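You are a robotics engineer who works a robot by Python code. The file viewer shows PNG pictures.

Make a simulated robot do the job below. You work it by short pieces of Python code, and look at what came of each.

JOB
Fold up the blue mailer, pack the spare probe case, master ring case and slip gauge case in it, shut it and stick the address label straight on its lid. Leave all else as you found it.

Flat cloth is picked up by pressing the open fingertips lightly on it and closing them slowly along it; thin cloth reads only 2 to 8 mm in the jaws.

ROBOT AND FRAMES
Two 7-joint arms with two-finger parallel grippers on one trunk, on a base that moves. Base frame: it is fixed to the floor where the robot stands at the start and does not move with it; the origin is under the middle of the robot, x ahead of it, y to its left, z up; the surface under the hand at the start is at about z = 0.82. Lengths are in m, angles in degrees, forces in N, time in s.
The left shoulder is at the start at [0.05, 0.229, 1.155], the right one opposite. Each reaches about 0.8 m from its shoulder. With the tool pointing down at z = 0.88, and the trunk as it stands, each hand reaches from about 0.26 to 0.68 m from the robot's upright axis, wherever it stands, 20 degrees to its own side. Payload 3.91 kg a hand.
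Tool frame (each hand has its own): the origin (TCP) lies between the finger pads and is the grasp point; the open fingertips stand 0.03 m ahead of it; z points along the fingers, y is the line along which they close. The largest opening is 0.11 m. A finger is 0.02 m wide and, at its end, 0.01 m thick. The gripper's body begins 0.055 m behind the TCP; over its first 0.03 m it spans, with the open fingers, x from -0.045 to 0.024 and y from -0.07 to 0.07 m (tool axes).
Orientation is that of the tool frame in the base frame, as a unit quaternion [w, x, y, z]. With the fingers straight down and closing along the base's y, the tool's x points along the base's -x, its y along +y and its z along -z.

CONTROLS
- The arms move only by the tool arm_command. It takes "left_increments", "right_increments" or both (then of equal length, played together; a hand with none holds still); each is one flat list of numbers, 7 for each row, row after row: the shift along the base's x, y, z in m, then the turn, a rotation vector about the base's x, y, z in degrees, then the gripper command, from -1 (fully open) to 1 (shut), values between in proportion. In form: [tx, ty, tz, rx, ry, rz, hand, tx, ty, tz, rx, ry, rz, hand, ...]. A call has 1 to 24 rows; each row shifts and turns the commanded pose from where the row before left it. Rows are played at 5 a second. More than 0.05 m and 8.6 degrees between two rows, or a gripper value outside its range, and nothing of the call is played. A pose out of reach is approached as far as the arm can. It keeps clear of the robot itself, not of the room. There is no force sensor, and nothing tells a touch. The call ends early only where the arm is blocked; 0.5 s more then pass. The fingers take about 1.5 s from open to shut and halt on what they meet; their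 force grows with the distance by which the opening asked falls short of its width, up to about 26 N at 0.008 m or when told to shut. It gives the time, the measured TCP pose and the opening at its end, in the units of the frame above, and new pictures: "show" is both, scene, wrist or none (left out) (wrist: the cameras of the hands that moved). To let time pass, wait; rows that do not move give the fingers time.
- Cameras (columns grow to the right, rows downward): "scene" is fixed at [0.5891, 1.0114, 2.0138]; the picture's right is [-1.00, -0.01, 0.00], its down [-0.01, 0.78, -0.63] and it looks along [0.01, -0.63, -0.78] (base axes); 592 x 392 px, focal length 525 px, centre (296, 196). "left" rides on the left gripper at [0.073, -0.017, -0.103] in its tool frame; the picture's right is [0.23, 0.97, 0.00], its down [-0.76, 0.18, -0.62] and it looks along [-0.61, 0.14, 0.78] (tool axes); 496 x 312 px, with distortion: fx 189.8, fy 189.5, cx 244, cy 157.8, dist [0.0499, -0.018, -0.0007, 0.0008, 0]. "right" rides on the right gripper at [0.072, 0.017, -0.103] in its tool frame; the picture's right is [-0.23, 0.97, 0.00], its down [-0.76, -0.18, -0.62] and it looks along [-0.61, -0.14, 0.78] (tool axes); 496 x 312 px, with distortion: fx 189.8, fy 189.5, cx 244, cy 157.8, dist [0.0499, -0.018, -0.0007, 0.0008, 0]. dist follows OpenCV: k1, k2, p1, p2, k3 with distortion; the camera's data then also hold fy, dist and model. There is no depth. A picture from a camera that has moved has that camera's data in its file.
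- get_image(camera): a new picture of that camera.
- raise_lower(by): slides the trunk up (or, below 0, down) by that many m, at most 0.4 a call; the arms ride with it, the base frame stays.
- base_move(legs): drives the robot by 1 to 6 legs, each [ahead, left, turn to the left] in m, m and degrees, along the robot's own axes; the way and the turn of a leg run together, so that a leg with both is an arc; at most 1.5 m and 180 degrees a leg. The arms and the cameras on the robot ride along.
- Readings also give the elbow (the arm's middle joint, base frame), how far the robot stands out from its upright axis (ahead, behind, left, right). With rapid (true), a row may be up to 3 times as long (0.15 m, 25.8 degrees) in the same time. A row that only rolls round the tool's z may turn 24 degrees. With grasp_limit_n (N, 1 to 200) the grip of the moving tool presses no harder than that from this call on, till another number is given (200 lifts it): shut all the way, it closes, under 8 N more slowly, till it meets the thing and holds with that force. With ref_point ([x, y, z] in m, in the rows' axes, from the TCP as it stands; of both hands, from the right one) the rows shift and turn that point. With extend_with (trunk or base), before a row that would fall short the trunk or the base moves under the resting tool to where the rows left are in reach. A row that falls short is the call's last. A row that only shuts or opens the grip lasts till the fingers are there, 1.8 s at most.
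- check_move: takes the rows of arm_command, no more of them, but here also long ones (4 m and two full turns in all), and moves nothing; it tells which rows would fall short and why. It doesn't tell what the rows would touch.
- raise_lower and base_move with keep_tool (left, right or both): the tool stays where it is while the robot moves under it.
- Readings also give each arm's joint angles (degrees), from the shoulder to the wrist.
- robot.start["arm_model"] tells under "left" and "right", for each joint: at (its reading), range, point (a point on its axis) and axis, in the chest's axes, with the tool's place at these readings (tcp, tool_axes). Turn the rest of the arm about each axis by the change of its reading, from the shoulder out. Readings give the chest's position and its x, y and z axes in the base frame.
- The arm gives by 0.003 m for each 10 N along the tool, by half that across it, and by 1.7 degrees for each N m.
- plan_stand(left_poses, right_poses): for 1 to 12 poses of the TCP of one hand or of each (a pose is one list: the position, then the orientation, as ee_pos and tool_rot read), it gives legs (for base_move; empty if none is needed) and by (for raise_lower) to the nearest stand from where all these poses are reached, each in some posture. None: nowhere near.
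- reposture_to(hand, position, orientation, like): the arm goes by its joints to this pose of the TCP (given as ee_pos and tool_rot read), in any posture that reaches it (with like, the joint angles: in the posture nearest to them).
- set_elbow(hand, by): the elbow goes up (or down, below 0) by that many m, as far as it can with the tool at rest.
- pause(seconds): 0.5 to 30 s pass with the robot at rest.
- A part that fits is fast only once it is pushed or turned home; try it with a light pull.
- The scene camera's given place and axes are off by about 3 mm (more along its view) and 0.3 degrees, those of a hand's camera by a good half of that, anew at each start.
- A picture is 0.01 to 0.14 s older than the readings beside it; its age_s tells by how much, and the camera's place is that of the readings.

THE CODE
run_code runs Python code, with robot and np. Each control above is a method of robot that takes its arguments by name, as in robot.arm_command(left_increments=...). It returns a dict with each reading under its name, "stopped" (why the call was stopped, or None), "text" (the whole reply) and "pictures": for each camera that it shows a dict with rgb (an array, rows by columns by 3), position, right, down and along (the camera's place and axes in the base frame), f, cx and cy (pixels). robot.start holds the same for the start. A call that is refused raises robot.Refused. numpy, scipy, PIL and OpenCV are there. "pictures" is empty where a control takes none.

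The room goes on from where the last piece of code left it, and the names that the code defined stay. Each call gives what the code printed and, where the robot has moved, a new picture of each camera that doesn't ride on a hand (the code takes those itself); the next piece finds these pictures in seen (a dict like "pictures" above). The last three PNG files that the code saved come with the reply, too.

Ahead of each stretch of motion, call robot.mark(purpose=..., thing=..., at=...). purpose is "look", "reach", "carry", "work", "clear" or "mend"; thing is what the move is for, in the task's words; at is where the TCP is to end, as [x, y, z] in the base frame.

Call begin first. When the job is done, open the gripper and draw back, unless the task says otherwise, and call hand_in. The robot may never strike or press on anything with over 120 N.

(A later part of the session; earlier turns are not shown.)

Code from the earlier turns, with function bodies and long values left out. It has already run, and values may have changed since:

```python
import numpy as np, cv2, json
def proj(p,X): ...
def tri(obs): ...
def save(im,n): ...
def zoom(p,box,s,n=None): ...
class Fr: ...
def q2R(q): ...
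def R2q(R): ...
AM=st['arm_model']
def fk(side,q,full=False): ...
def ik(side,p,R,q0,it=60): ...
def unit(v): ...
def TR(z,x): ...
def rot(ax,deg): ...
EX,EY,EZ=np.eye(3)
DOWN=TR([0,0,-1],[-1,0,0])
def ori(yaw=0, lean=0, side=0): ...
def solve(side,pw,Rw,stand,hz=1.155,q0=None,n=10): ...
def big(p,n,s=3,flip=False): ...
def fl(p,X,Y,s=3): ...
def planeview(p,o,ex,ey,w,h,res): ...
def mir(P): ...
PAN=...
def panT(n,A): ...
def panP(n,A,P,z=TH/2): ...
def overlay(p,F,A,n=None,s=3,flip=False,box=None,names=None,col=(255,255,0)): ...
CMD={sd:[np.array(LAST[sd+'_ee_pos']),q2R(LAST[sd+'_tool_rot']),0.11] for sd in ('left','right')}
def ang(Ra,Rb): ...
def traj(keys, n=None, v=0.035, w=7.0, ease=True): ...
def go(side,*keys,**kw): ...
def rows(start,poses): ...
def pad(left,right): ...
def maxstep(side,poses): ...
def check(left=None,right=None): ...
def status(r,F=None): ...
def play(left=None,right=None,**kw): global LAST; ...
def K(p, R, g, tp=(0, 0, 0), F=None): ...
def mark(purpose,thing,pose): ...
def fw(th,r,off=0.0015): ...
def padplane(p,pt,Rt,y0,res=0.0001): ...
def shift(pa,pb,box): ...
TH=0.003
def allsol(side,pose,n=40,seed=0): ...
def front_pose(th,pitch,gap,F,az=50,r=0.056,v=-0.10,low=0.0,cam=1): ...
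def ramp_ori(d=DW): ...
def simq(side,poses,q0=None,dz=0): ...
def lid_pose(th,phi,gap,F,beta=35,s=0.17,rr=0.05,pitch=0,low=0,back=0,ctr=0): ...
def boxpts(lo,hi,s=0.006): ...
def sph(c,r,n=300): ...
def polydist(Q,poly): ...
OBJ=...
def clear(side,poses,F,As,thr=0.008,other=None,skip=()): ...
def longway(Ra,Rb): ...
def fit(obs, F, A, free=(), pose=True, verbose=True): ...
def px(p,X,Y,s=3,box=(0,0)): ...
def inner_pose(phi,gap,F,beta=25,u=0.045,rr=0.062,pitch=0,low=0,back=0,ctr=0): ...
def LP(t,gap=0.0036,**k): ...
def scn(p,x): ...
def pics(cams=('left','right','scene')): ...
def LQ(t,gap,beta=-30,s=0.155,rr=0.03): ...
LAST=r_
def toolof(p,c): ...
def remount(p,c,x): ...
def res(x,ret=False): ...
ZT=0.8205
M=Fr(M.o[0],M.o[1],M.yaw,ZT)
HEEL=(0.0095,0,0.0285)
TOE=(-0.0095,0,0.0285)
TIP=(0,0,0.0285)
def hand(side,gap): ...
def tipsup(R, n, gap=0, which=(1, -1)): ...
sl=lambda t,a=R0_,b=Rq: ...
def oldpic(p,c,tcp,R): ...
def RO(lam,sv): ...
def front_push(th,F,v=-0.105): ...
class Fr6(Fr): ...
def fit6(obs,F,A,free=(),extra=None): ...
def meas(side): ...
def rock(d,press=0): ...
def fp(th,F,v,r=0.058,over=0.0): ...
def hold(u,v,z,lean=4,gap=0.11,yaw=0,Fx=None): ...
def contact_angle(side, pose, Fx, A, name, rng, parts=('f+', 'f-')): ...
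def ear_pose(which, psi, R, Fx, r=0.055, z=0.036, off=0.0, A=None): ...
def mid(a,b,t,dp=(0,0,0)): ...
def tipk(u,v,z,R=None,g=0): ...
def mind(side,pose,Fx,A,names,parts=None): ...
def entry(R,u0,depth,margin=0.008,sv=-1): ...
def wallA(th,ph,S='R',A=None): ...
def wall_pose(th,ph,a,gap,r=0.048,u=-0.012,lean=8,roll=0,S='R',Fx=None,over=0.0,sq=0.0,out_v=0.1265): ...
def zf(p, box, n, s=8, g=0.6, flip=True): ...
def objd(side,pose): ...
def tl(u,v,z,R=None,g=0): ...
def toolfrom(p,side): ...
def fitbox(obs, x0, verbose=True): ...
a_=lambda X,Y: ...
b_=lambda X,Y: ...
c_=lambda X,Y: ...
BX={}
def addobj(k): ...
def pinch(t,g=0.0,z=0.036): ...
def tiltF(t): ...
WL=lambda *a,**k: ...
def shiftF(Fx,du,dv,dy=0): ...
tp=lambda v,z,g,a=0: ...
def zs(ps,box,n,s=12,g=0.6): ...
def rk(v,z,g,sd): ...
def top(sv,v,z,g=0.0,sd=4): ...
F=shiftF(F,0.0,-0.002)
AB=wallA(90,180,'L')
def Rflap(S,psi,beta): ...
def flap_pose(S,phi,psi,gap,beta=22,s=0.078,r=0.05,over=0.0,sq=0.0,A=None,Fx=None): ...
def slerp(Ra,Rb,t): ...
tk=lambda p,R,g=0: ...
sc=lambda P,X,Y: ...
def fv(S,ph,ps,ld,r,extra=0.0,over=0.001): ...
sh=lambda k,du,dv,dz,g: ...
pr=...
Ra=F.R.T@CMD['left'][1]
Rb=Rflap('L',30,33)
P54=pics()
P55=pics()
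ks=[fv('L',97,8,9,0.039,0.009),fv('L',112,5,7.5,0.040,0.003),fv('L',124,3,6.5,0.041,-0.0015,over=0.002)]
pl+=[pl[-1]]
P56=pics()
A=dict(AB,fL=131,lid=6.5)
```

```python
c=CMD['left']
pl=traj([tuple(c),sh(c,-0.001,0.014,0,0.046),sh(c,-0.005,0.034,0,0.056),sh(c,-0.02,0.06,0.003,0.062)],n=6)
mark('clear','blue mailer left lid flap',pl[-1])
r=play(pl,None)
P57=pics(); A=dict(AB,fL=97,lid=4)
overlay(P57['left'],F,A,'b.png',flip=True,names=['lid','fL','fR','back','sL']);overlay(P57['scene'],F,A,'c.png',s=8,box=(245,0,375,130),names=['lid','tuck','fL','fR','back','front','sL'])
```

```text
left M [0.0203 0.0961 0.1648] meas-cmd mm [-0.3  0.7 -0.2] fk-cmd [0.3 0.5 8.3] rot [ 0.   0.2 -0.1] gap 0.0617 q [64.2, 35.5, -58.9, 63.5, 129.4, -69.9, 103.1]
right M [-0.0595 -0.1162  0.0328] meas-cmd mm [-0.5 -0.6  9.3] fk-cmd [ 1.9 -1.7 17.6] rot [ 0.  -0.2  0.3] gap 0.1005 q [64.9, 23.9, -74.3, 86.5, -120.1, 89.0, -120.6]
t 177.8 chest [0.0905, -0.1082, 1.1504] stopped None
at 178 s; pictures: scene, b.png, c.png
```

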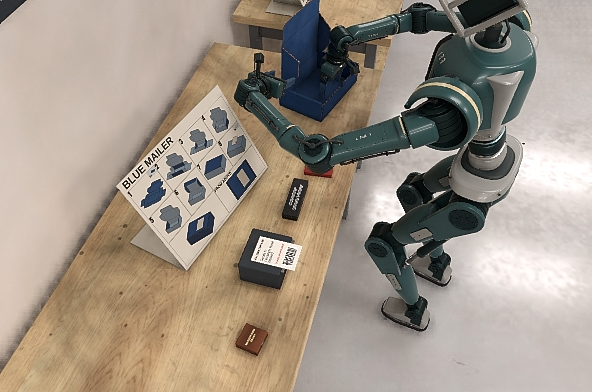

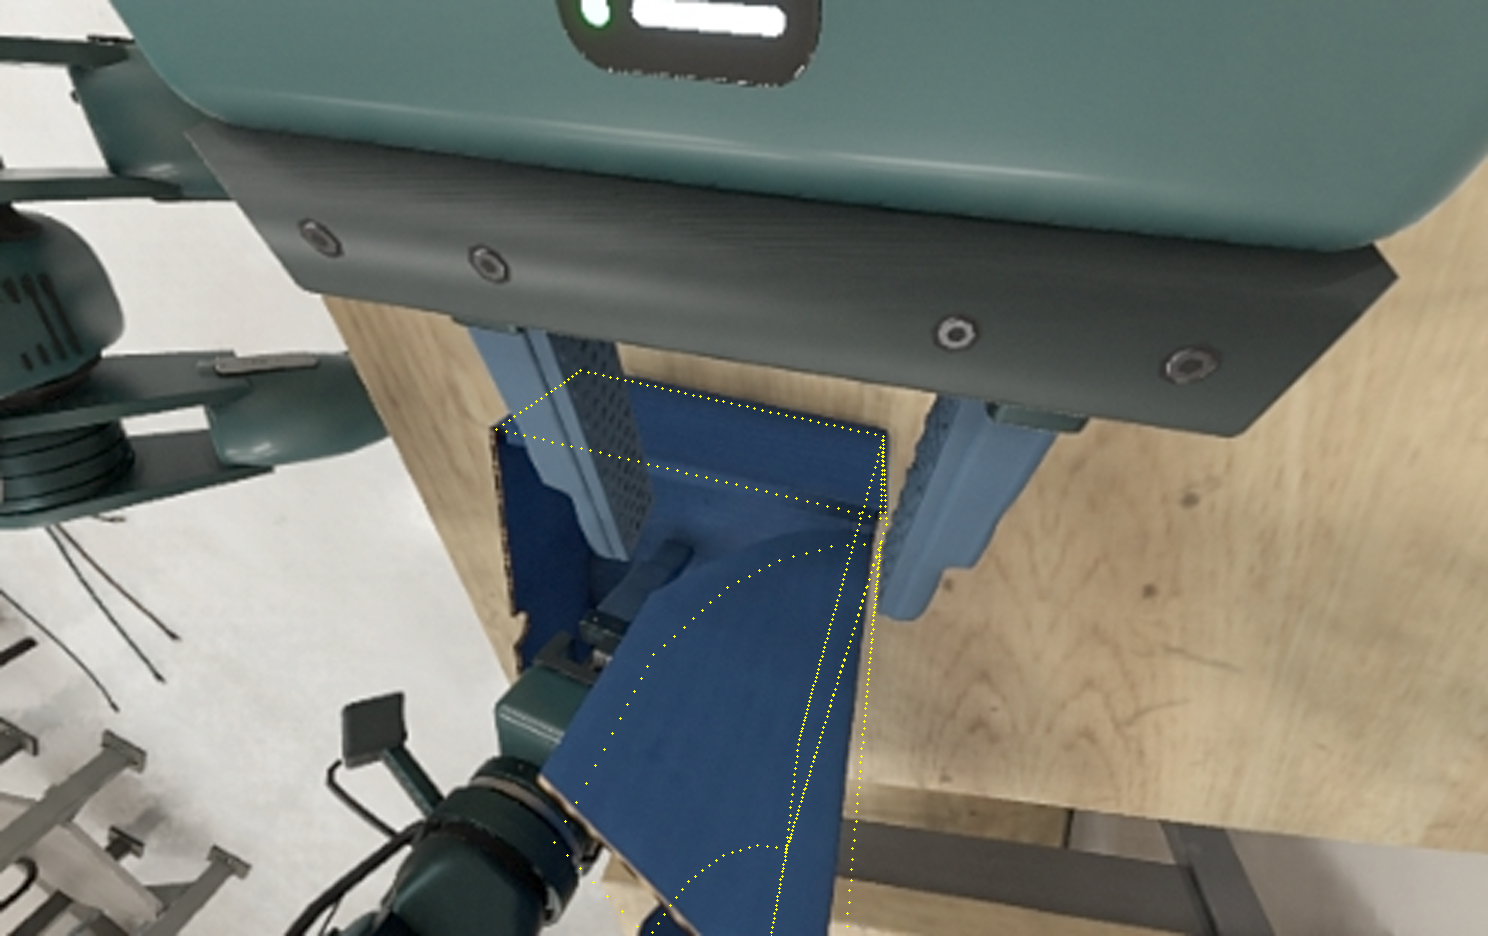

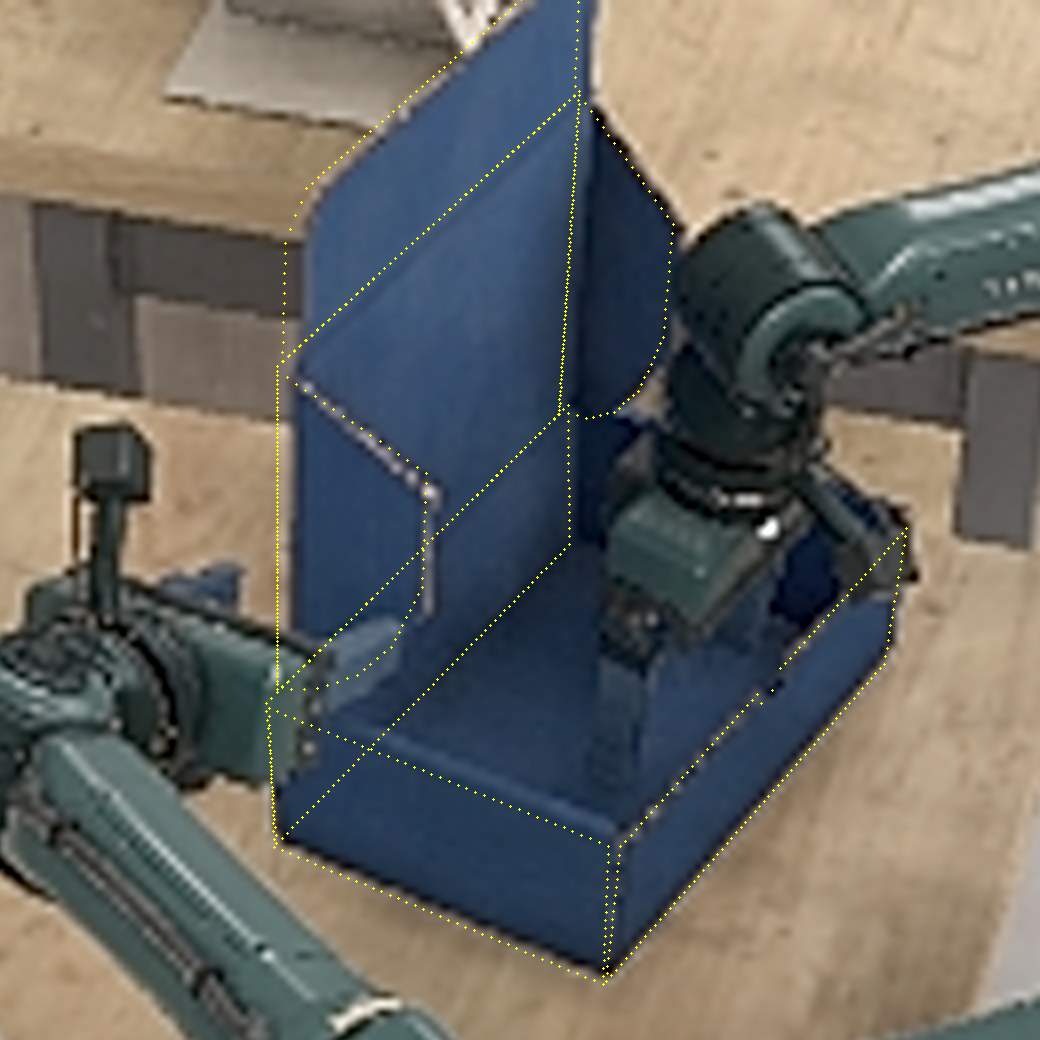

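```python
AB.update(fL=94,lid=5.5,fR=110)
def CF(k): x=BX[k]; return Fr(x[0],x[1],x[2],ZT)
def gr(k,a,lean,g,z=0.0055,d=(0,0),back=0.0):
    R=rot(EZ,a)@ori(0,lean); return K(np.array([d[0],d[1],z])-back*R[:,2],R,g,(0,0,0.0285),CF(k))
def pl_(u,v,lean,g,z=0.0085,back=0.0,yaw=0):
    R=rot(EZ,yaw)@ori(0,lean); return K(np.array([u,v,z])-back*R[:,2],R,g,TIP,F)
G={'black':gr('black',90,10,0.075,d=(0,-0.004)),'brown':gr('brown',90,16,0.09,d=(0,0.002)),'red':gr('red',-90,14,0.108)}
PL={'black':pl_(-0.003,0.076,10,0.058),'brown':pl_(-0.028,-0.02,16,0.074),'red':pl_(0.04,-0.016,14,0.10)}
for k in G:
    sols=allsol('left',G[k][0],G[k][1]) if False else None
    print(k,M.l(G[k][0]).round(3),simq('left',[G[k]],q0=[60,40,-70,90,90,-60,100] if k!='red' else None)[0],simq('left',[PL[k]],q0=[79,5,-94,68,75,-78,65])[0])
    clear('left',[PL[k]],F,AB,thr=0.012,skip=('base','table'))
    print(objd('left',G[k]))
```

```text
black [-0.193  0.371  0.034] (array([ 61.,  77., -79., 115.,  71., -86., 147.]), 0.0001, array([-0.42,  0.52,  0.29])) (array([ 80.,  12., -95.,  75.,  73., -76.,  65.]), 0.0, array([-0.2 ,  0.26,  0.27]))
   left ('f+', 'eBL') rows 0 - 0 min (0, 3)
   left ('f+', 'eFL') rows 0 - 0 min (0, 2)
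   left ('f+', 'sL') rows 0 - 0 min (0, 2)
   left ('f+', 'tL') rows 0 - 0 min (0, -1)
   left ('f+', 'iL') rows 0 - 0 min (0, -1)
   left ('body', 'fL') rows 0 - 0 min (0, 3)
   left ('body', 'sL') rows 0 - 0 min (0, 9)
   left ('body', 'tL') rows 0 - 0 min (0, 9)
   left ('body', 'iL') rows 0 - 0 min (0, 9)
   left ('wrist', 'fL') rows 0 - 0 min (0, 8)
{'board': 0.087, 'board2': 0.825, 'red': 0.092, 'black': 0.015, 'brown': 0.396, 'disp': 0.152, 'label': 0.17}
brown [-0.311  0.803  0.033] (array([ 48.,  92., -82.,  47., 101., -57.,  54.]), 0.0, array([-0.48,  0.53,  0.32])) (array([ 80.,  -1., -98.,  72.,  67., -76.,  77.]), 0.0, array([-0.21,  0.18,  0.27]))
   left ('body', 'front') rows 0 - 0 min (0, 12)
{'board': 0.204, 'board2': 1.255, 'red': 0.426, 'black': 0.254, 'brown': 0.016, 'disp': 0.038, 'label': 0.051}
red [-0.202  0.245  0.033] (array([ 46.,  73., -64., 125.,  75., -69., -19.]), 0.0001, array([-0.41,  0.51,  0.26])) (array([ 79.,  -9., -94.,  47.,  72., -73.,  59.]), 0.0, array([-0.21,  0.14,  0.27]))
   left ('body', 'fR') rows 0 - 0 min (0, 11)
{'board': 0.091, 'board2': 0.806, 'red': 0.011, 'black': 0.043, 'brown': 0.433, 'disp': 0.185, 'label': 0.203}
at 178 s; pictures: none, as the robot has not moved
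```

```python
import inspect
print(AB)
print(PAN)
print(OBJ.keys())
P=pics()
print(P.keys())
from PIL import Image
Image.fromarray(P['scene']['rgb']).resize((1184,784),Image.LANCZOS).save('s.png')
Image.fromarray(P['left']['rgb']).resize((992,624),Image.LANCZOS).save('l.png')
Image.fromarray(P['right']['rgb']).resize((992,624),Image.LANCZOS).save('r.png')
```

```text
{'back': 88, 'front': 87, 'eFR': 90, 'eBR': 90, 'sR': 90, 'tR': 90.0, 'iR': 90.0, 'eBL': 90, 'eFL': 90, 'sL': 90, 'tL': 90.0, 'iL': 90.0, 'lid': 5.5, 'fR': 110, 'fL': 94}
{'base': (None, None, None, [(-0.082, -0.125), (-0.082, 0.125), (0.082, 0.125), (0.082, -0.125)]), 'front': ('base', (-0.082, 0), (0, 1, 0), [(-0.082, -0.123), (-0.082, 0.123), (-0.157, 0.123), (-0.157, 0.01), (-0.149, 0.005), (-0.149, -0.005), (-0.157, -0.01), (-0.157, -0.123)]), 'back': ('base', (0.082, 0), (0, -1, 0), [(0.082, -0.123), (0.082, 0.123), (0.157, 0.123), (0.157, -0.123)]), 'lid': ('back', (0.157, 0), (0, -1, 0), [(0.157, -0.1145), (0.157, 0.1145), (0.318, 0.1145), (0.318, -0.1145)]), 'tuck': ('lid', (0.318, 0), (0, -1, 0), [(0.318, -0.111), (0.318, 0.111), (0.37, 0.109), (0.386, 0.095), (0.386, -0.095), (0.37, -0.109)]), 'eBL': ('back', (0, 0.123), (1, 0, 0), [(0.086, 0.123), (0.086, 0.2), (0.14, 0.2), (0.15, 0.175), (0.154, 0.123)]), 'eFL': ('front', (0, 0.123), (1, 0, 0), [(-0.086, 0.123), (-0.086, 0.2), (-0.14, 0.2), (-0.15, 0.175), (-0.154, 0.123)]), 'fL': ('lid', (0, 0.1145), (1, 0, 0), [(0.159, 0.1145), (0.166, 0.133), (0.18, 0.151), (0.2, 0.166), (0.235, 0.179), (0.29, 0.179), (0.316, 0.1145)]), 'sL': ('base', (0, 0.125), (1, 0, 0), [(-0.082, 0.125), (0.082, 0.125), (0.082, 0.2), (-0.082, 0.2)]), 'tL': ('sL', (0, 0.2), (1, 0, 0), [(-0.079, 0.2), (0.079, 0.2), (0.079, 0.207), (-0.079, 0.207)]), 'iL': ('tL', (0, 0.207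), (1, 0, 0), [(-0.079, 0.207), (0.079, 0.207), (0.076, 0.281), (0.057, 0.281), (0.055, 0.285), (0.032, 0.285), (0.03, 0.281), (-0.03, 0.281), (-0.032, 0.285), (-0.055, 0.285), (-0.057, 0.281), (-0.076, 0.281)]), 'eBR': ('back', (0, -0.123), (-1, 0, 0), [(0.086, -0.123), (0.086, -0.2), (0.14, -0.2), (0.15, -0.175), (0.154, -0.123)]), 'eFR': ('front', (0, -0.123), (-1, 0, 0), [(-0.086, -0.123), (-0.086, -0.2), (-0.14, -0.2), (-0.15, -0.175), (-0.154, -0.123)]), 'fR': ('lid', (0, -0.1145), (-1, 0, 0), [(0.159, -0.1145), (0.166, -0.133), (0.18, -0.151), (0.2, -0.166), (0.235, -0.179), (0.29, -0.179), (0.316, -0.1145)]), 'sR': ('base', (0, -0.125), (-1, 0, 0), [(-0.082, -0.125), (0.082, -0.125), (0.082, -0.2), (-0.082, -0.2)]), 'tR': ('sR', (0, -0.2), (-1, 0, 0), [(-0.079, -0.2), (0.079, -0.2), (0.079, -0.207), (-0.079, -0.207)]), 'iR': ('tR', (0, -0.207), (-1, 0, 0), [(-0.079, -0.207), (0.079, -0.207), (0.076, -0.281), (0.057, -0.281), (0.055, -0.285), (0.032, -0.285), (0.03, -0.281), (-0.03, -0.281), (-0.032, -0.285), (-0.055, -0.285), (-0.057, -0.281), (-0.076, -0.281)])}
dict_keys(['board', 'board2', 'red', 'black', 'brown', 'disp', 'label'])
dict_keys(['left', 'right', 'scene'])
at 178 s; pictures: s.png, l.png, r.png
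```

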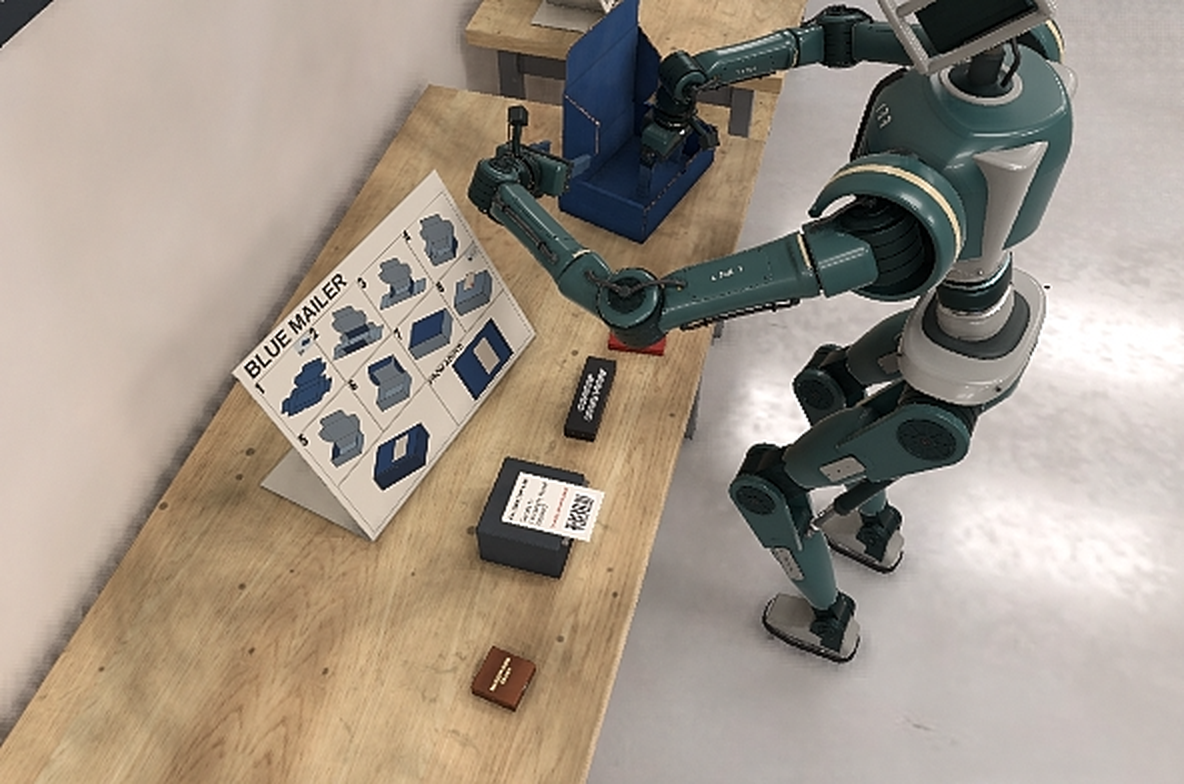

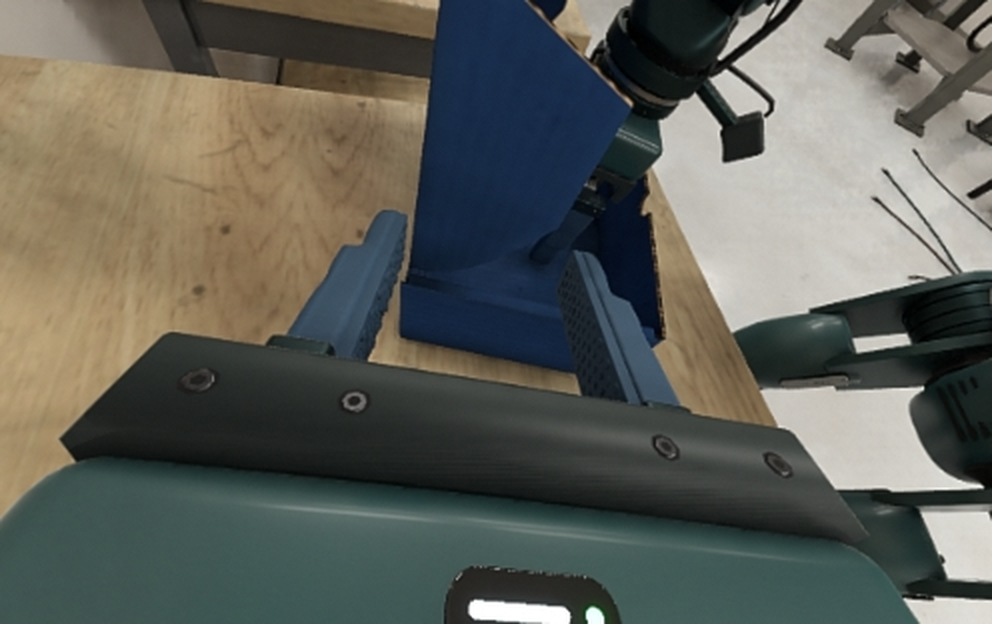

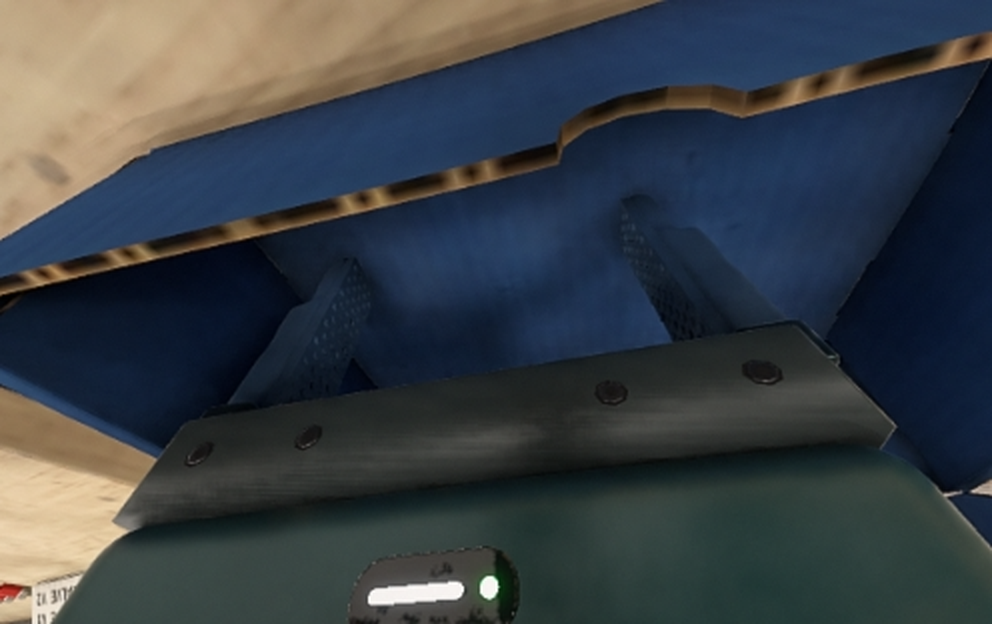

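```python
print(TIP,HEEL,TOE,TH,DOWN)
print(LAST['text'])
for k in G: print(k,M.l(G[k][0]).round(3),(M.R.T@G[k][1]).round(2).tolist(),G[k][2])
print(BX)
```

```text
(0, 0, 0.0285) (0.0095, 0, 0.0285) (-0.0095, 0, 0.0285) 0.003 [[-1.  0.  0.]
 [ 0.  1.  0.]
 [ 0.  0. -1.]]
t: 177.8
left_ee_pos: [0.6559, -0.3013, 0.9853]
left_tool_rot: [-0.482, -0.422, 0.714, -0.283]
left_finger_gap: 0.0617
left_joint angles: [64.2, 35.5, -58.9, 63.5, 129.4, -69.9, 103.1]
left_elbow: [0.544, 0.0793, 1.0462]
right_ee_pos: [0.485, -0.4503, 0.8533]
right_tool_rot: [0.069, 0.271, 0.96, -0.019]
right_finger_gap: 0.1005
right_joint angles: [64.9, 23.9, -74.3, 86.5, -120.1, 89.0, -120.6]
right_elbow: [0.1892, -0.5612, 1.03]
left joints allow a turn about the tool's z of: [280.0, -80.0]
trunk travel left (down, up): [-0.371, 0.132]
robot x, y, heading: [0.0924, -0.1125, -30.8]
stands out: [0.636, 0.295, 0.466, 0.405]
chest position: [0.0905, -0.1082, 1.1504]
chest axes: [[0.8576, -0.5143, 0.0021], [0.5143, 0.8576, -0.0002], [-0.0017, 0.0012, 1.0]]
black [-0.193  0.371  0.034] [[0.25, -0.97, -0.04], [-0.95, -0.25, 0.17], [-0.17, 0.0, -0.98]] 0.075
brown [-0.311  0.803  0.033] [[0.07, -1.0, -0.02], [-0.96, -0.08, 0.27], [-0.28, 0.0, -0.96]] 0.09
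red [-0.202  0.245  0.033] [[-0.32, 0.94, 0.08], [0.92, 0.33, -0.23], [-0.24, 0.0, -0.97]] 0.108
{'red': array([ 0.52945669, -0.0714266 , -9.04022354,  0.08513031,  0.0474026 ,
        0.01554827]), 'black': array([  0.60070501,   0.05049071, -13.7304484 ,   0.044637  ,
         0.13619179,   0.02462971]), 'brown': array([ 7.01843334e-01,  4.83149905e-01, -2.38566374e+01,  5.82850929e-02,
        5.68093964e-02,  1.97375392e-02]), 'disp': array([  0.67549916,   0.27081256, -15.81691689,   0.10837624,
         0.11819658,   0.07176041])}
at 178 s; pictures: none, as the robot has not moved
```

```python
print(AM['left']['range'],AM['right']['range'])
def up(k,dz,g=None): return (k[0]+[0,0,dz],k[1],k[2] if g is None else g)
def bk(k,d,g=None): return (k[0]-d*k[1][:,2],k[1],k[2] if g is None else g)
def wg(k,g): return (k[0],k[1],g)
for a,dy in ((90,-0.004),(-90,0.004)):
    g=gr('black',a,10,0.075,d=(0,dy)); pre=bk(g,0.08)
    c=CMD['left']
    k1=(M.w([-0.04,0.135,0.165]),slerp(c[1],pre[1],0.2),0.066)
    k2=(M.w([-0.14,0.27,0.15]),slerp(c[1],pre[1],0.7),0.075)
    T=go('left',k1,k2,pre,v=0.04,w=7.5)
    print(a,len(T),ang(c[1],pre[1]))
    s=simq('left',T+[g]); 
    for x in s[::3]+[s[-1]]: print('  ',x)
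    clear('left',T,F,AB,thr=0.025)
    p=pl_(0.002,0.065,10,0.045)
    T2=traj([g,up(g,0.05),(F.w([-0.08,0.2,0.14]),slerp(g[1],p[1],0.7),0.045),up(p,0.095),p],v=0.04,w=7.5)
    s2=simq('left',T2,s[-1][0]); print(len(T2))
    for x in s2[::3]+[s2[-1]]: print('  ',x)
```

```text
[[-66.0, 170.0], [-23.0, 147.0], [-147.0, 147.0], [2.0, 144.0], [-164.0, 164.0], [-115.0, 115.0], [-172.0, 172.0]] [[-66.0, 170.0], [-23.0, 147.0], [-147.0, 147.0], [2.0, 144.0], [-164.0, 164.0], [-115.0, 115.0], [-172.0, 172.0]]
90 13 79.21602944830985
   (array([ 64.,  39., -60.,  69., 128., -68., 107.]), 0.0, array([-0.27,  0.39,  0.23]))
   (array([ 70.,  55., -68.,  93., 115., -68., 127.]), 0.0, array([-0.31,  0.46,  0.27]))
   (array([ 76.,  66., -73., 106., 103., -79., 139.]), 0.0, array([-0.35,  0.49,  0.3 ]))
   (array([ 78.,  74., -77., 115.,  91., -91., 146.]), 0.0, array([-0.39,  0.51,  0.31]))
   (array([ 77.,  78., -81., 119.,  80., -96., 148.]), 0.0002, array([-0.41,  0.52,  0.31]))
   (array([ 68.,  77., -87., 115.,  72., -84., 148.]), 0.0002, array([-0.41,  0.52,  0.3 ]))
   left ('wrist', 'board') rows 0 - 0 min (0, 7)
21
   (array([ 70.,  78., -85., 117.,  74., -87., 147.]), 0.0, array([-0.42,  0.52,  0.3 ]))
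   (array([ 75.,  78., -82., 120.,  77., -93., 135.]), 0.0, array([-0.41,  0.52,  0.31]))
   (array([ 79.,  68., -81., 122.,  78., -97., 125.]), 0.0, array([-0.36,  0.5 ,  0.31]))
   (array([ 81.,  52., -81., 116.,  77., -99., 114.]), 0.0, array([-0.29,  0.45,  0.3 ]))
   (array([ 83.,  36., -82., 105.,  76., -97.,  98.]), 0.0, array([-0.24,  0.38,  0.3 ]))
   (array([ 85.,  15., -84.,  82.,  75., -91.,  75.]), 0.0, array([-0.2 ,  0.27,  0.31]))
   (array([ 81.,  11., -87.,  75.,  72., -84.,  63.]), 0.0, array([-0.2 ,  0.25,  0.28]))
   (array([ 76.,  10., -89.,  72.,  69., -80.,  63.]), 0.0, array([-0.21,  0.25,  0.26]))
-90 25 168.29208995619052
   (array([ 64.,  36., -59.,  63., 129., -72., 100.]), 0.0001, array([-0.26,  0.38,  0.23]))
   (array([ 64.,  39., -58.,  67., 129., -82.,  84.]), 0.0, array([-0.27,  0.39,  0.23]))
   (array([ 65.,  41., -57.,  69., 126., -93.,  66.]), 0.0, array([-0.27,  0.4 ,  0.24]))
   (array([  66.,   44.,  -58.,   73.,  121., -100.,   49.]), 0.0, array([-0.28,  0.42,  0.24]))
   (array([  65.,   49.,  -57.,   81.,  115., -105.,   31.]), 0.0, array([-0.3 ,  0.44,  0.25]))
   (array([  64.,   56.,  -56.,   91.,  108., -106.,   13.]), 0.0, array([-0.33,  0.47,  0.26]))
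   (array([  60.,   67.,  -55.,  101.,  102., -102.,   -9.]), 0.0, array([-0.37,  0.5 ,  0.27]))
   (array([ 54.,  82., -54., 110.,  97., -90., -34.]), 0.0, array([-0.44,  0.53,  0.3 ]))
   (array([ 49.,  94., -57., 114.,  97., -76., -53.]), 0.0, array([-0.49,  0.53,  0.34]))
   (array([ 43.,  88., -63., 111.,  89., -66., -51.]), 0.0, array([-0.47,  0.53,  0.32]))
   left ('wrist', 'board') rows 0 - 8 min (1, -5)
17
   (array([ 45.,  89., -61., 113.,  91., -68., -51.]), 0.0, array([-0.47,  0.53,  0.32]))
   (array([ 50.,  87., -56., 118.,  91., -77., -29.]), 0.0, array([-0.46,  0.53,  0.32]))
   (array([ 59.,  61., -55., 120.,  78., -94.,  14.]), 0.0, array([-0.35,  0.48,  0.26]))
   (array([  67.,   33.,  -62.,  105.,   67., -102.,   43.]), 0.0, array([-0.25,  0.37,  0.23]))
   (array([  73.,    9.,  -66.,   77.,   59., -100.,   56.]), 0.0, array([-0.21,  0.24,  0.25]))
   (array([ 66.,   8., -70.,  73.,  54., -92.,  57.]), 0.0, array([-0.22,  0.24,  0.21]))
   (array([ 65.,   8., -71.,  72.,  53., -90.,  57.]), 0.0, array([-0.22,  0.24,  0.2 ]))
at 178 s; pictures: none, as the robot has not moved
```

```python
gB=gr('black',90,10,0.075,d=(0,-0.004)); pre=bk(gB,0.075)
c=CMD['left']
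k1=(M.w([-0.035,0.108,0.165]),slerp(c[1],pre[1],0.15),0.064)
k2=(M.w([-0.145,0.26,0.145]),slerp(c[1],pre[1],0.7),0.072)
TL=go('left',k1,k2,pre,v=0.04,w=7.5)
clear('left',TL,F,AB,thr=0.025)
r1=hold(-0.036,-0.033,0.04,lean=8,gap=0.09)
r2=hold(-0.045,-0.045,0.115,lean=12,gap=0.07)
RP=tk([-0.04,-0.2,0.22],rot(EZ,25)@ori(0,32),0.05)
TR=go('right',r1,r2,RP,n=len(TL))
clear('right',TR,F,AB,thr=0.015,other=TL,skip=('base',))
for x in simq('right',TR)[::2]: print(x)
check(TL,TR)
```

```text
left ('wrist', 'board') rows 0 - 0 min (0, 13)
   right ('f+', 'table') rows 0 - 0 min (0, 6)
   right ('f-', 'table') rows 0 - 0 min (0, 6)
(array([  65.,   24.,  -74.,   87., -120.,   90., -120.]), 0.0, array([-0.27, -0.35,  0.21]))
(array([  69.,   25.,  -72.,   92., -117.,   95., -118.]), 0.0, array([-0.26, -0.36,  0.23]))
(array([  73.,   28.,  -69.,   98., -114.,  100., -116.]), 0.0, array([-0.26, -0.37,  0.26]))
(array([  75.,   35.,  -66.,  107., -113.,   99., -121.]), 0.0, array([-0.28, -0.41,  0.27]))
(array([  75.,   45.,  -61.,  113., -110.,   95., -132.]), 0.0, array([-0.31, -0.45,  0.28]))
(array([  73.,   58.,  -55.,  116., -105.,   87., -147.]), 0.0, array([-0.37, -0.49,  0.29]))
(array([  71.,   64.,  -53.,  116., -101.,   82., -157.]), 0.0, array([-0.4 , -0.51,  0.29]))
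13 rows {'left': (np.float64(0.0345), np.float64(7.04)), 'right': (np.float64(0.0343), np.float64(4.68))}
every row is in reach
at 178 s; pictures: scene
```

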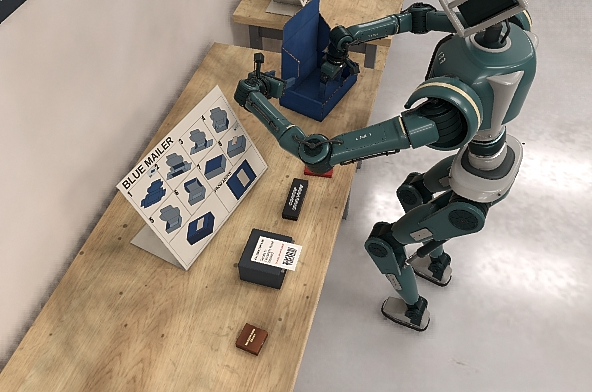

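```python
RP=tk([-0.04,-0.2,0.22],rot(EZ,10)@ori(0,30),0.05)
TR=go('right',r1,r2,RP,n=len(TL))
q=simq('right',TR)[-1][0]; print(q)
for yaw in (0,10):
  Rr=rot(EZ,yaw)@ori(0,60)
  T=traj([RP,tk([-0.03,-0.1,0.34],Rr,0.05),tk([0.085,0.06,0.32],Rr,0.05),tk([0.0,0.06,0.24],Rr,0.05),tk([-0.075,0.06,0.10],Rr,0.05),tk([-0.075,0.06,0.075],Rr,0.05)])
  for x in simq('right',T,q)[::3]: print(yaw,x)
```

```text
[  74.   60.  -55.  117. -108.   90. -138.]
0 (array([  75.,   60.,  -55.,  120., -110.,   91., -135.]), 0.0, array([-0.37, -0.5 ,  0.3 ]))
0 (array([  85.,   48.,  -55.,  127., -124.,   99., -118.]), 0.0, array([-0.32, -0.46,  0.32]))
0 (array([  88.,   33.,  -64.,  119., -141.,  100., -111.]), 0.0, array([-0.27, -0.4 ,  0.33]))
0 (array([  89.,   14.,  -70.,   93., -148.,   91., -112.]), 0.0, array([-0.23, -0.31,  0.33]))
0 (array([  85.,   13.,  -74.,  100., -152.,   95., -105.]), 0.0, array([-0.23, -0.3 ,  0.31]))
0 (array([  77.,   15.,  -82.,  116., -161.,  103.,  -94.]), 0.0, array([-0.24, -0.31,  0.26]))
0 (array([  83.,   12., -107.,  118., -161.,  100.,  -69.]), 0.0, array([-0.23, -0.29,  0.29]))
10 (array([  75.,   60.,  -54.,  120., -109.,   91., -136.]), 0.0, array([-0.38, -0.5 ,  0.3 ]))
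10 (array([  83.,   52.,  -53.,  127., -121.,   92., -125.]), 0.0, array([-0.34, -0.48,  0.32]))
10 (array([  84.,   37.,  -60.,  120., -137.,   90., -119.]), 0.0, array([-0.28, -0.42,  0.32]))
10 (array([  86.,   19.,  -66.,   96., -145.,   83., -121.]), 0.0, array([-0.23, -0.33,  0.32]))
10 (array([  82.,   18.,  -70.,  104., -150.,   88., -113.]), 0.0, array([-0.23, -0.32,  0.3 ]))
10 (array([  73.,   21.,  -79.,  120., -161.,   94., -102.]), 0.0001, array([-0.25, -0.34,  0.25]))
10 (array([  92.,   15., -116.,  123., -161.,   88.,  -66.]), 0.0001, array([-0.23, -0.31,  0.33]))
at 178 s; pictures: none, as the robot has not moved
```

```python
RP=tk([-0.04,-0.2,0.22],rot(EZ,18)@ori(0,30),0.05)
TR=go('right',r1,r2,RP,n=len(TL))
clear('right',TR,F,AB,thr=0.015,other=TL,skip=('base','table'))
mark('reach','spare probe case',gB)
r=play(TL,TR)
P=pics(); P1=P
def ovb(p,keys,n=None,s=3,flip=False,box=None,im=None,Fs=None):
    if im is None:
        im=cv2.resize(p['rgb'],None,fx=s,fy=s,interpolation=cv2.INTER_CUBIC); im=(255*(im/255.)**0.75).astype(np.uint8)
    for k in keys:
        x=BX[k]; Fx=Fr(x[0],x[1],x[2],ZT)
        C=[(-1,-1),(1,-1),(1,1),(-1,1)]
        E=[((a,b,1),(c,d,1)) for (a,b),(c,d) in zip(C,C[1:]+C[:1])]+[((a,b,0),(a,b,1)) for a,b in C]
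        for a,b in E:
            D=Fx.w(np.linspace(a,b,14)*[x[3]/2,x[4]/2,x[5]])
            for u,v in (proj(p,D)+.5)*s-.5:
                if abs(u)<9000 and abs(v)<9000: cv2.circle(im,(int(round(u)),int(round(v))),1,(0,255,0),-1)
    if box: im=im[box[1]*s:box[3]*s,box[0]*s:box[2]*s]
    if flip: im=im[::-1,::-1]
    if n: save(np.ascontiguousarray(im),n)
    return im
ovb(P['left'],['black','disp','red'],'a.png',flip=True)
overlay(P['right'],F,AB,'b.png',flip=True)
overlay(P['scene'],F,AB,'c.png',s=8,box=(245,0,375,130))
```

```text
right clear
left M [-0.1887  0.3596  0.1072] meas-cmd mm [ 0.8  1.2 -0.2] fk-cmd [-1.5  0.6  6.8] rot [-0.3  0.   0.1] gap 0.0757 q [73.1, 78.5, -78.5, 119.3, 79.6, -95.5, 147.8]
right M [-0.0995 -0.2858  0.2438] meas-cmd mm [-1.  -1.  -0.9] fk-cmd [-1.1 -0.4  6.1] rot [ 0.3 -0.  -0. ] gap 0.0497 q [72.9, 62.5, -54.1, 116.9, -104.4, 86.7, -147.5]
t 181.5 chest [0.0917, -0.1105, 1.1516] stopped None
Traceback (most recent call last):
  File "code140", line 7, in <module>
    P=pics(); P1=P
  File "code44", line 12, in pics
    o=_p(cams)
  File "code21", line 12, in pics
    C=R@TR(m[2],m[1]); p['position']=t+R@m[0]; p['right'],p['down'],p['along']=C.T
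        ~~^^^^^^^^^^^
TypeError: 'list' object is not callable
at 182 s; pictures: scene
```

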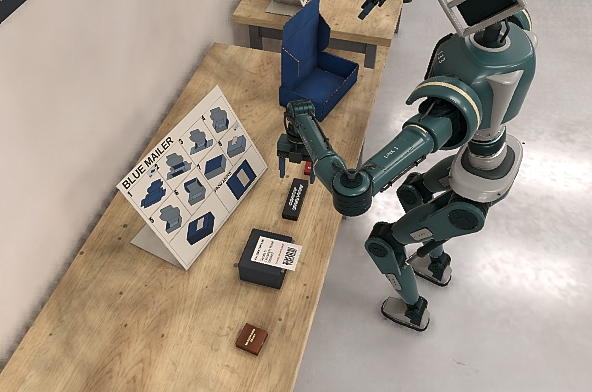

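```python
def TR(z,x):
    z=unit(z); x=np.array(x,float); x=unit(x-z*(x@z)); return np.stack([x,np.cross(z,x),z],1)
P=pics(); P1=P
def ovb(p,keys,n=None,s=3,flip=False,box=None,im=None):
    if im is None:
        im=cv2.resize(p['rgb'],None,fx=s,fy=s,interpolation=cv2.INTER_CUBIC); im=(255*(im/255.)**0.75).astype(np.uint8)
    for k in keys:
        x=BX[k]; Fx=Fr(x[0],x[1],x[2],ZT)
        C=[(-1,-1),(1,-1),(1,1),(-1,1)]
        E=[((a,b,1),(c,d,1)) for (a,b),(c,d) in zip(C,C[1:]+C[:1])]+[((a,b,0),(a,b,1)) for a,b in C]
        for a,b in E:
            D=Fx.w(np.linspace(a,b,14)*[x[3]/2,x[4]/2,x[5]])
            for u,v in (proj(p,D)+.5)*s-.5:
                if abs(u)<9000 and abs(v)<9000: cv2.circle(im,(int(round(u)),int(round(v))),1,(0,255,0),-1)
    if box: im=im[box[1]*s:box[3]*s,box[0]*s:box[2]*s]
    if flip: im=im[::-1,::-1]
    if n: save(np.ascontiguousarray(im),n)
    return im
ovb(P['left'],['black','disp','red'],'a.png',flip=True)
overlay(P['right'],F,AB,'b.png',flip=True)
overlay(P['scene'],F,AB,'c.png',s=8,box=(245,0,375,130))
```

```text
at 182 s; pictures: a.png, b.png, c.png
```

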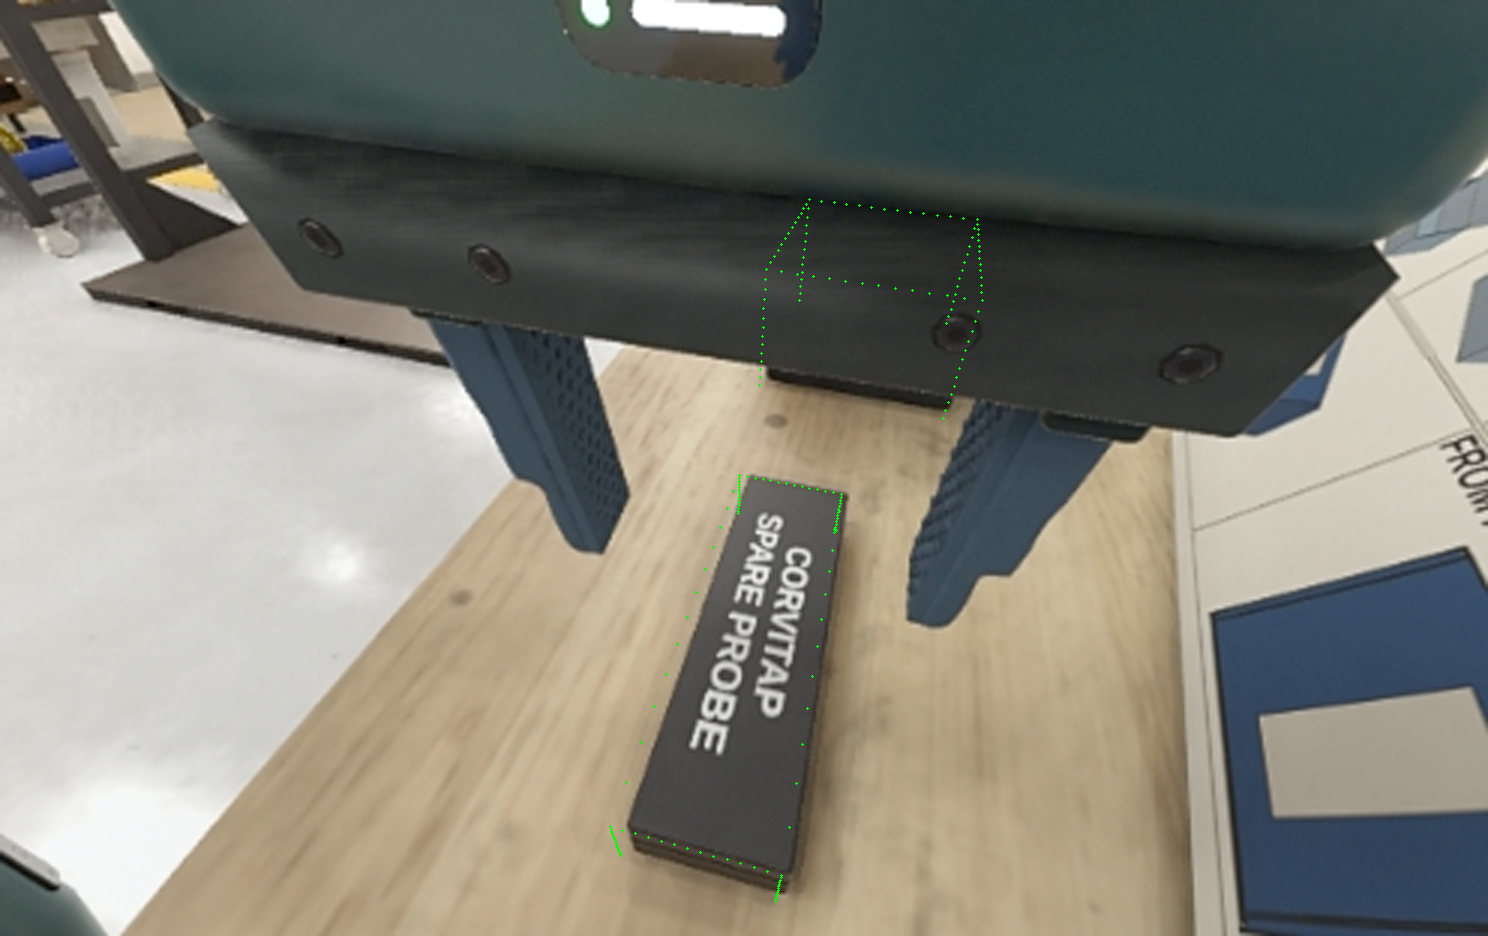

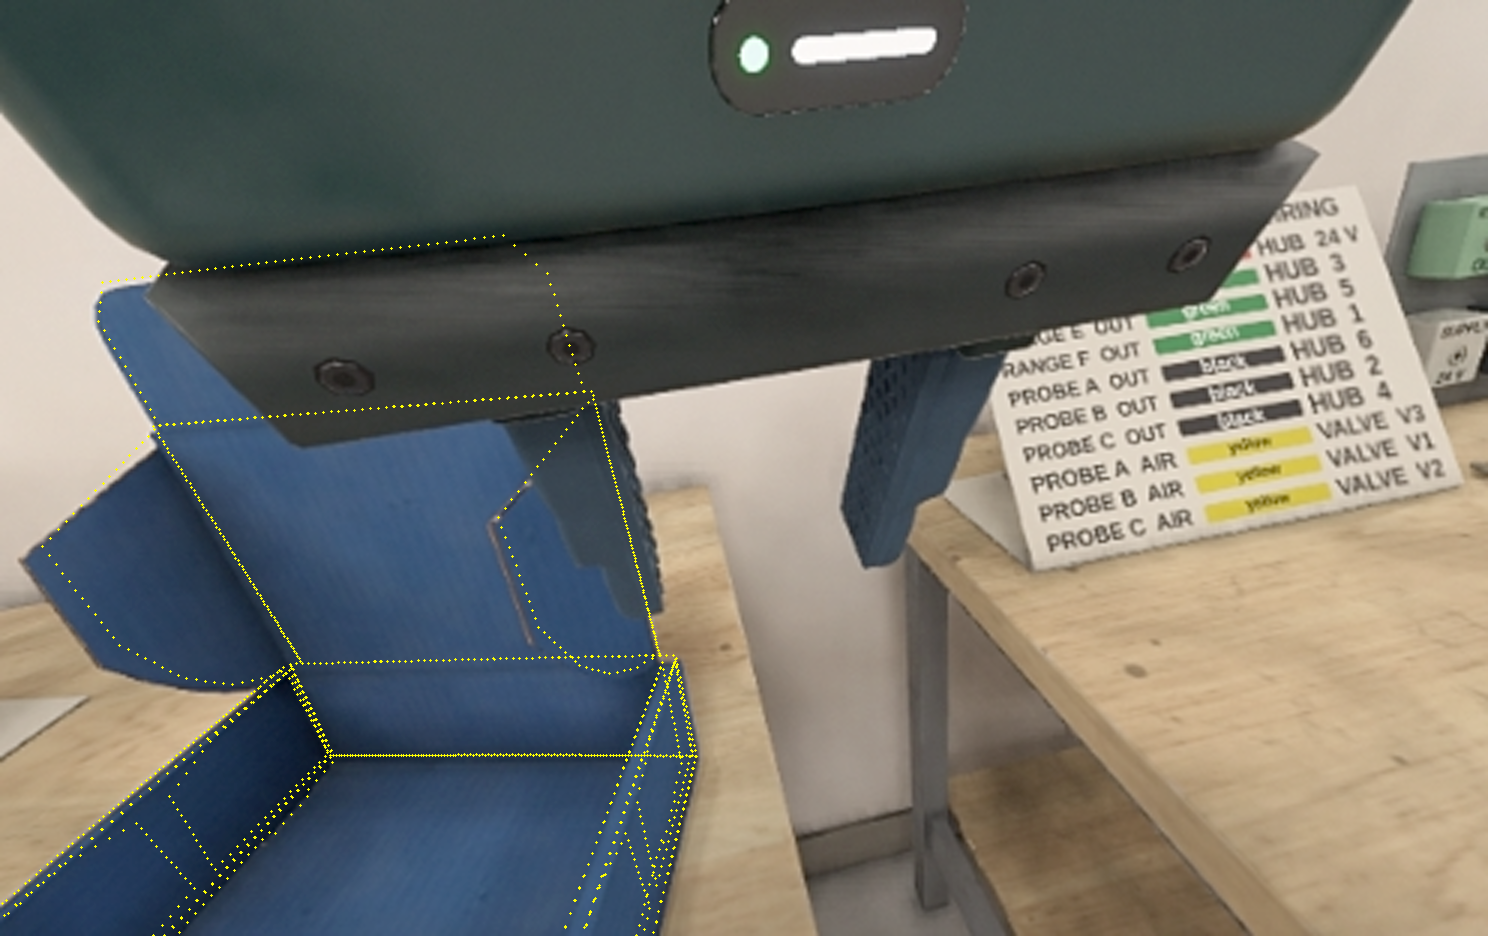

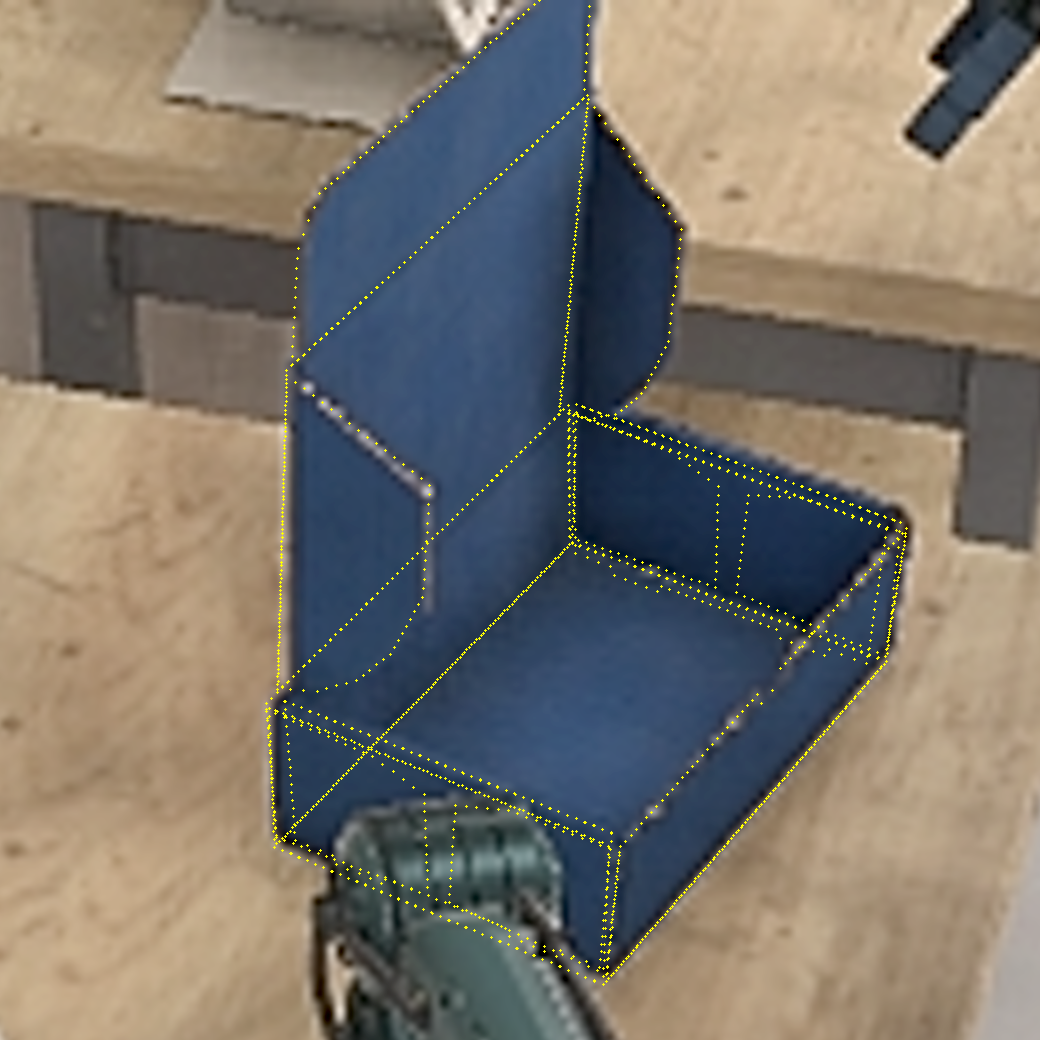

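```python
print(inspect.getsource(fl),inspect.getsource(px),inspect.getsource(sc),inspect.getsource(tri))
pl,pr,ps=P['left'],P['right'],P['scene']
zoom(pr,(385,70,496,190),9,'a.png')
zoom(ps,(275,35,315,105),14,'b.png')
```

```text
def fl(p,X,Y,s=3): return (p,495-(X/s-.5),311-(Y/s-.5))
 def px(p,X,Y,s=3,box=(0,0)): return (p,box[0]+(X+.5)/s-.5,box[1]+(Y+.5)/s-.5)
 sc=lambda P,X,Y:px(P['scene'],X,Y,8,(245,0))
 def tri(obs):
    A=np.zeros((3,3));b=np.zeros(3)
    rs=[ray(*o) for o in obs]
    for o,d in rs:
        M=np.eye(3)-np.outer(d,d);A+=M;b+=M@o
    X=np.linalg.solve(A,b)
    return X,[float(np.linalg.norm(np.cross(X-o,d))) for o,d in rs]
at 182 s; pictures: a.png, b.png
```

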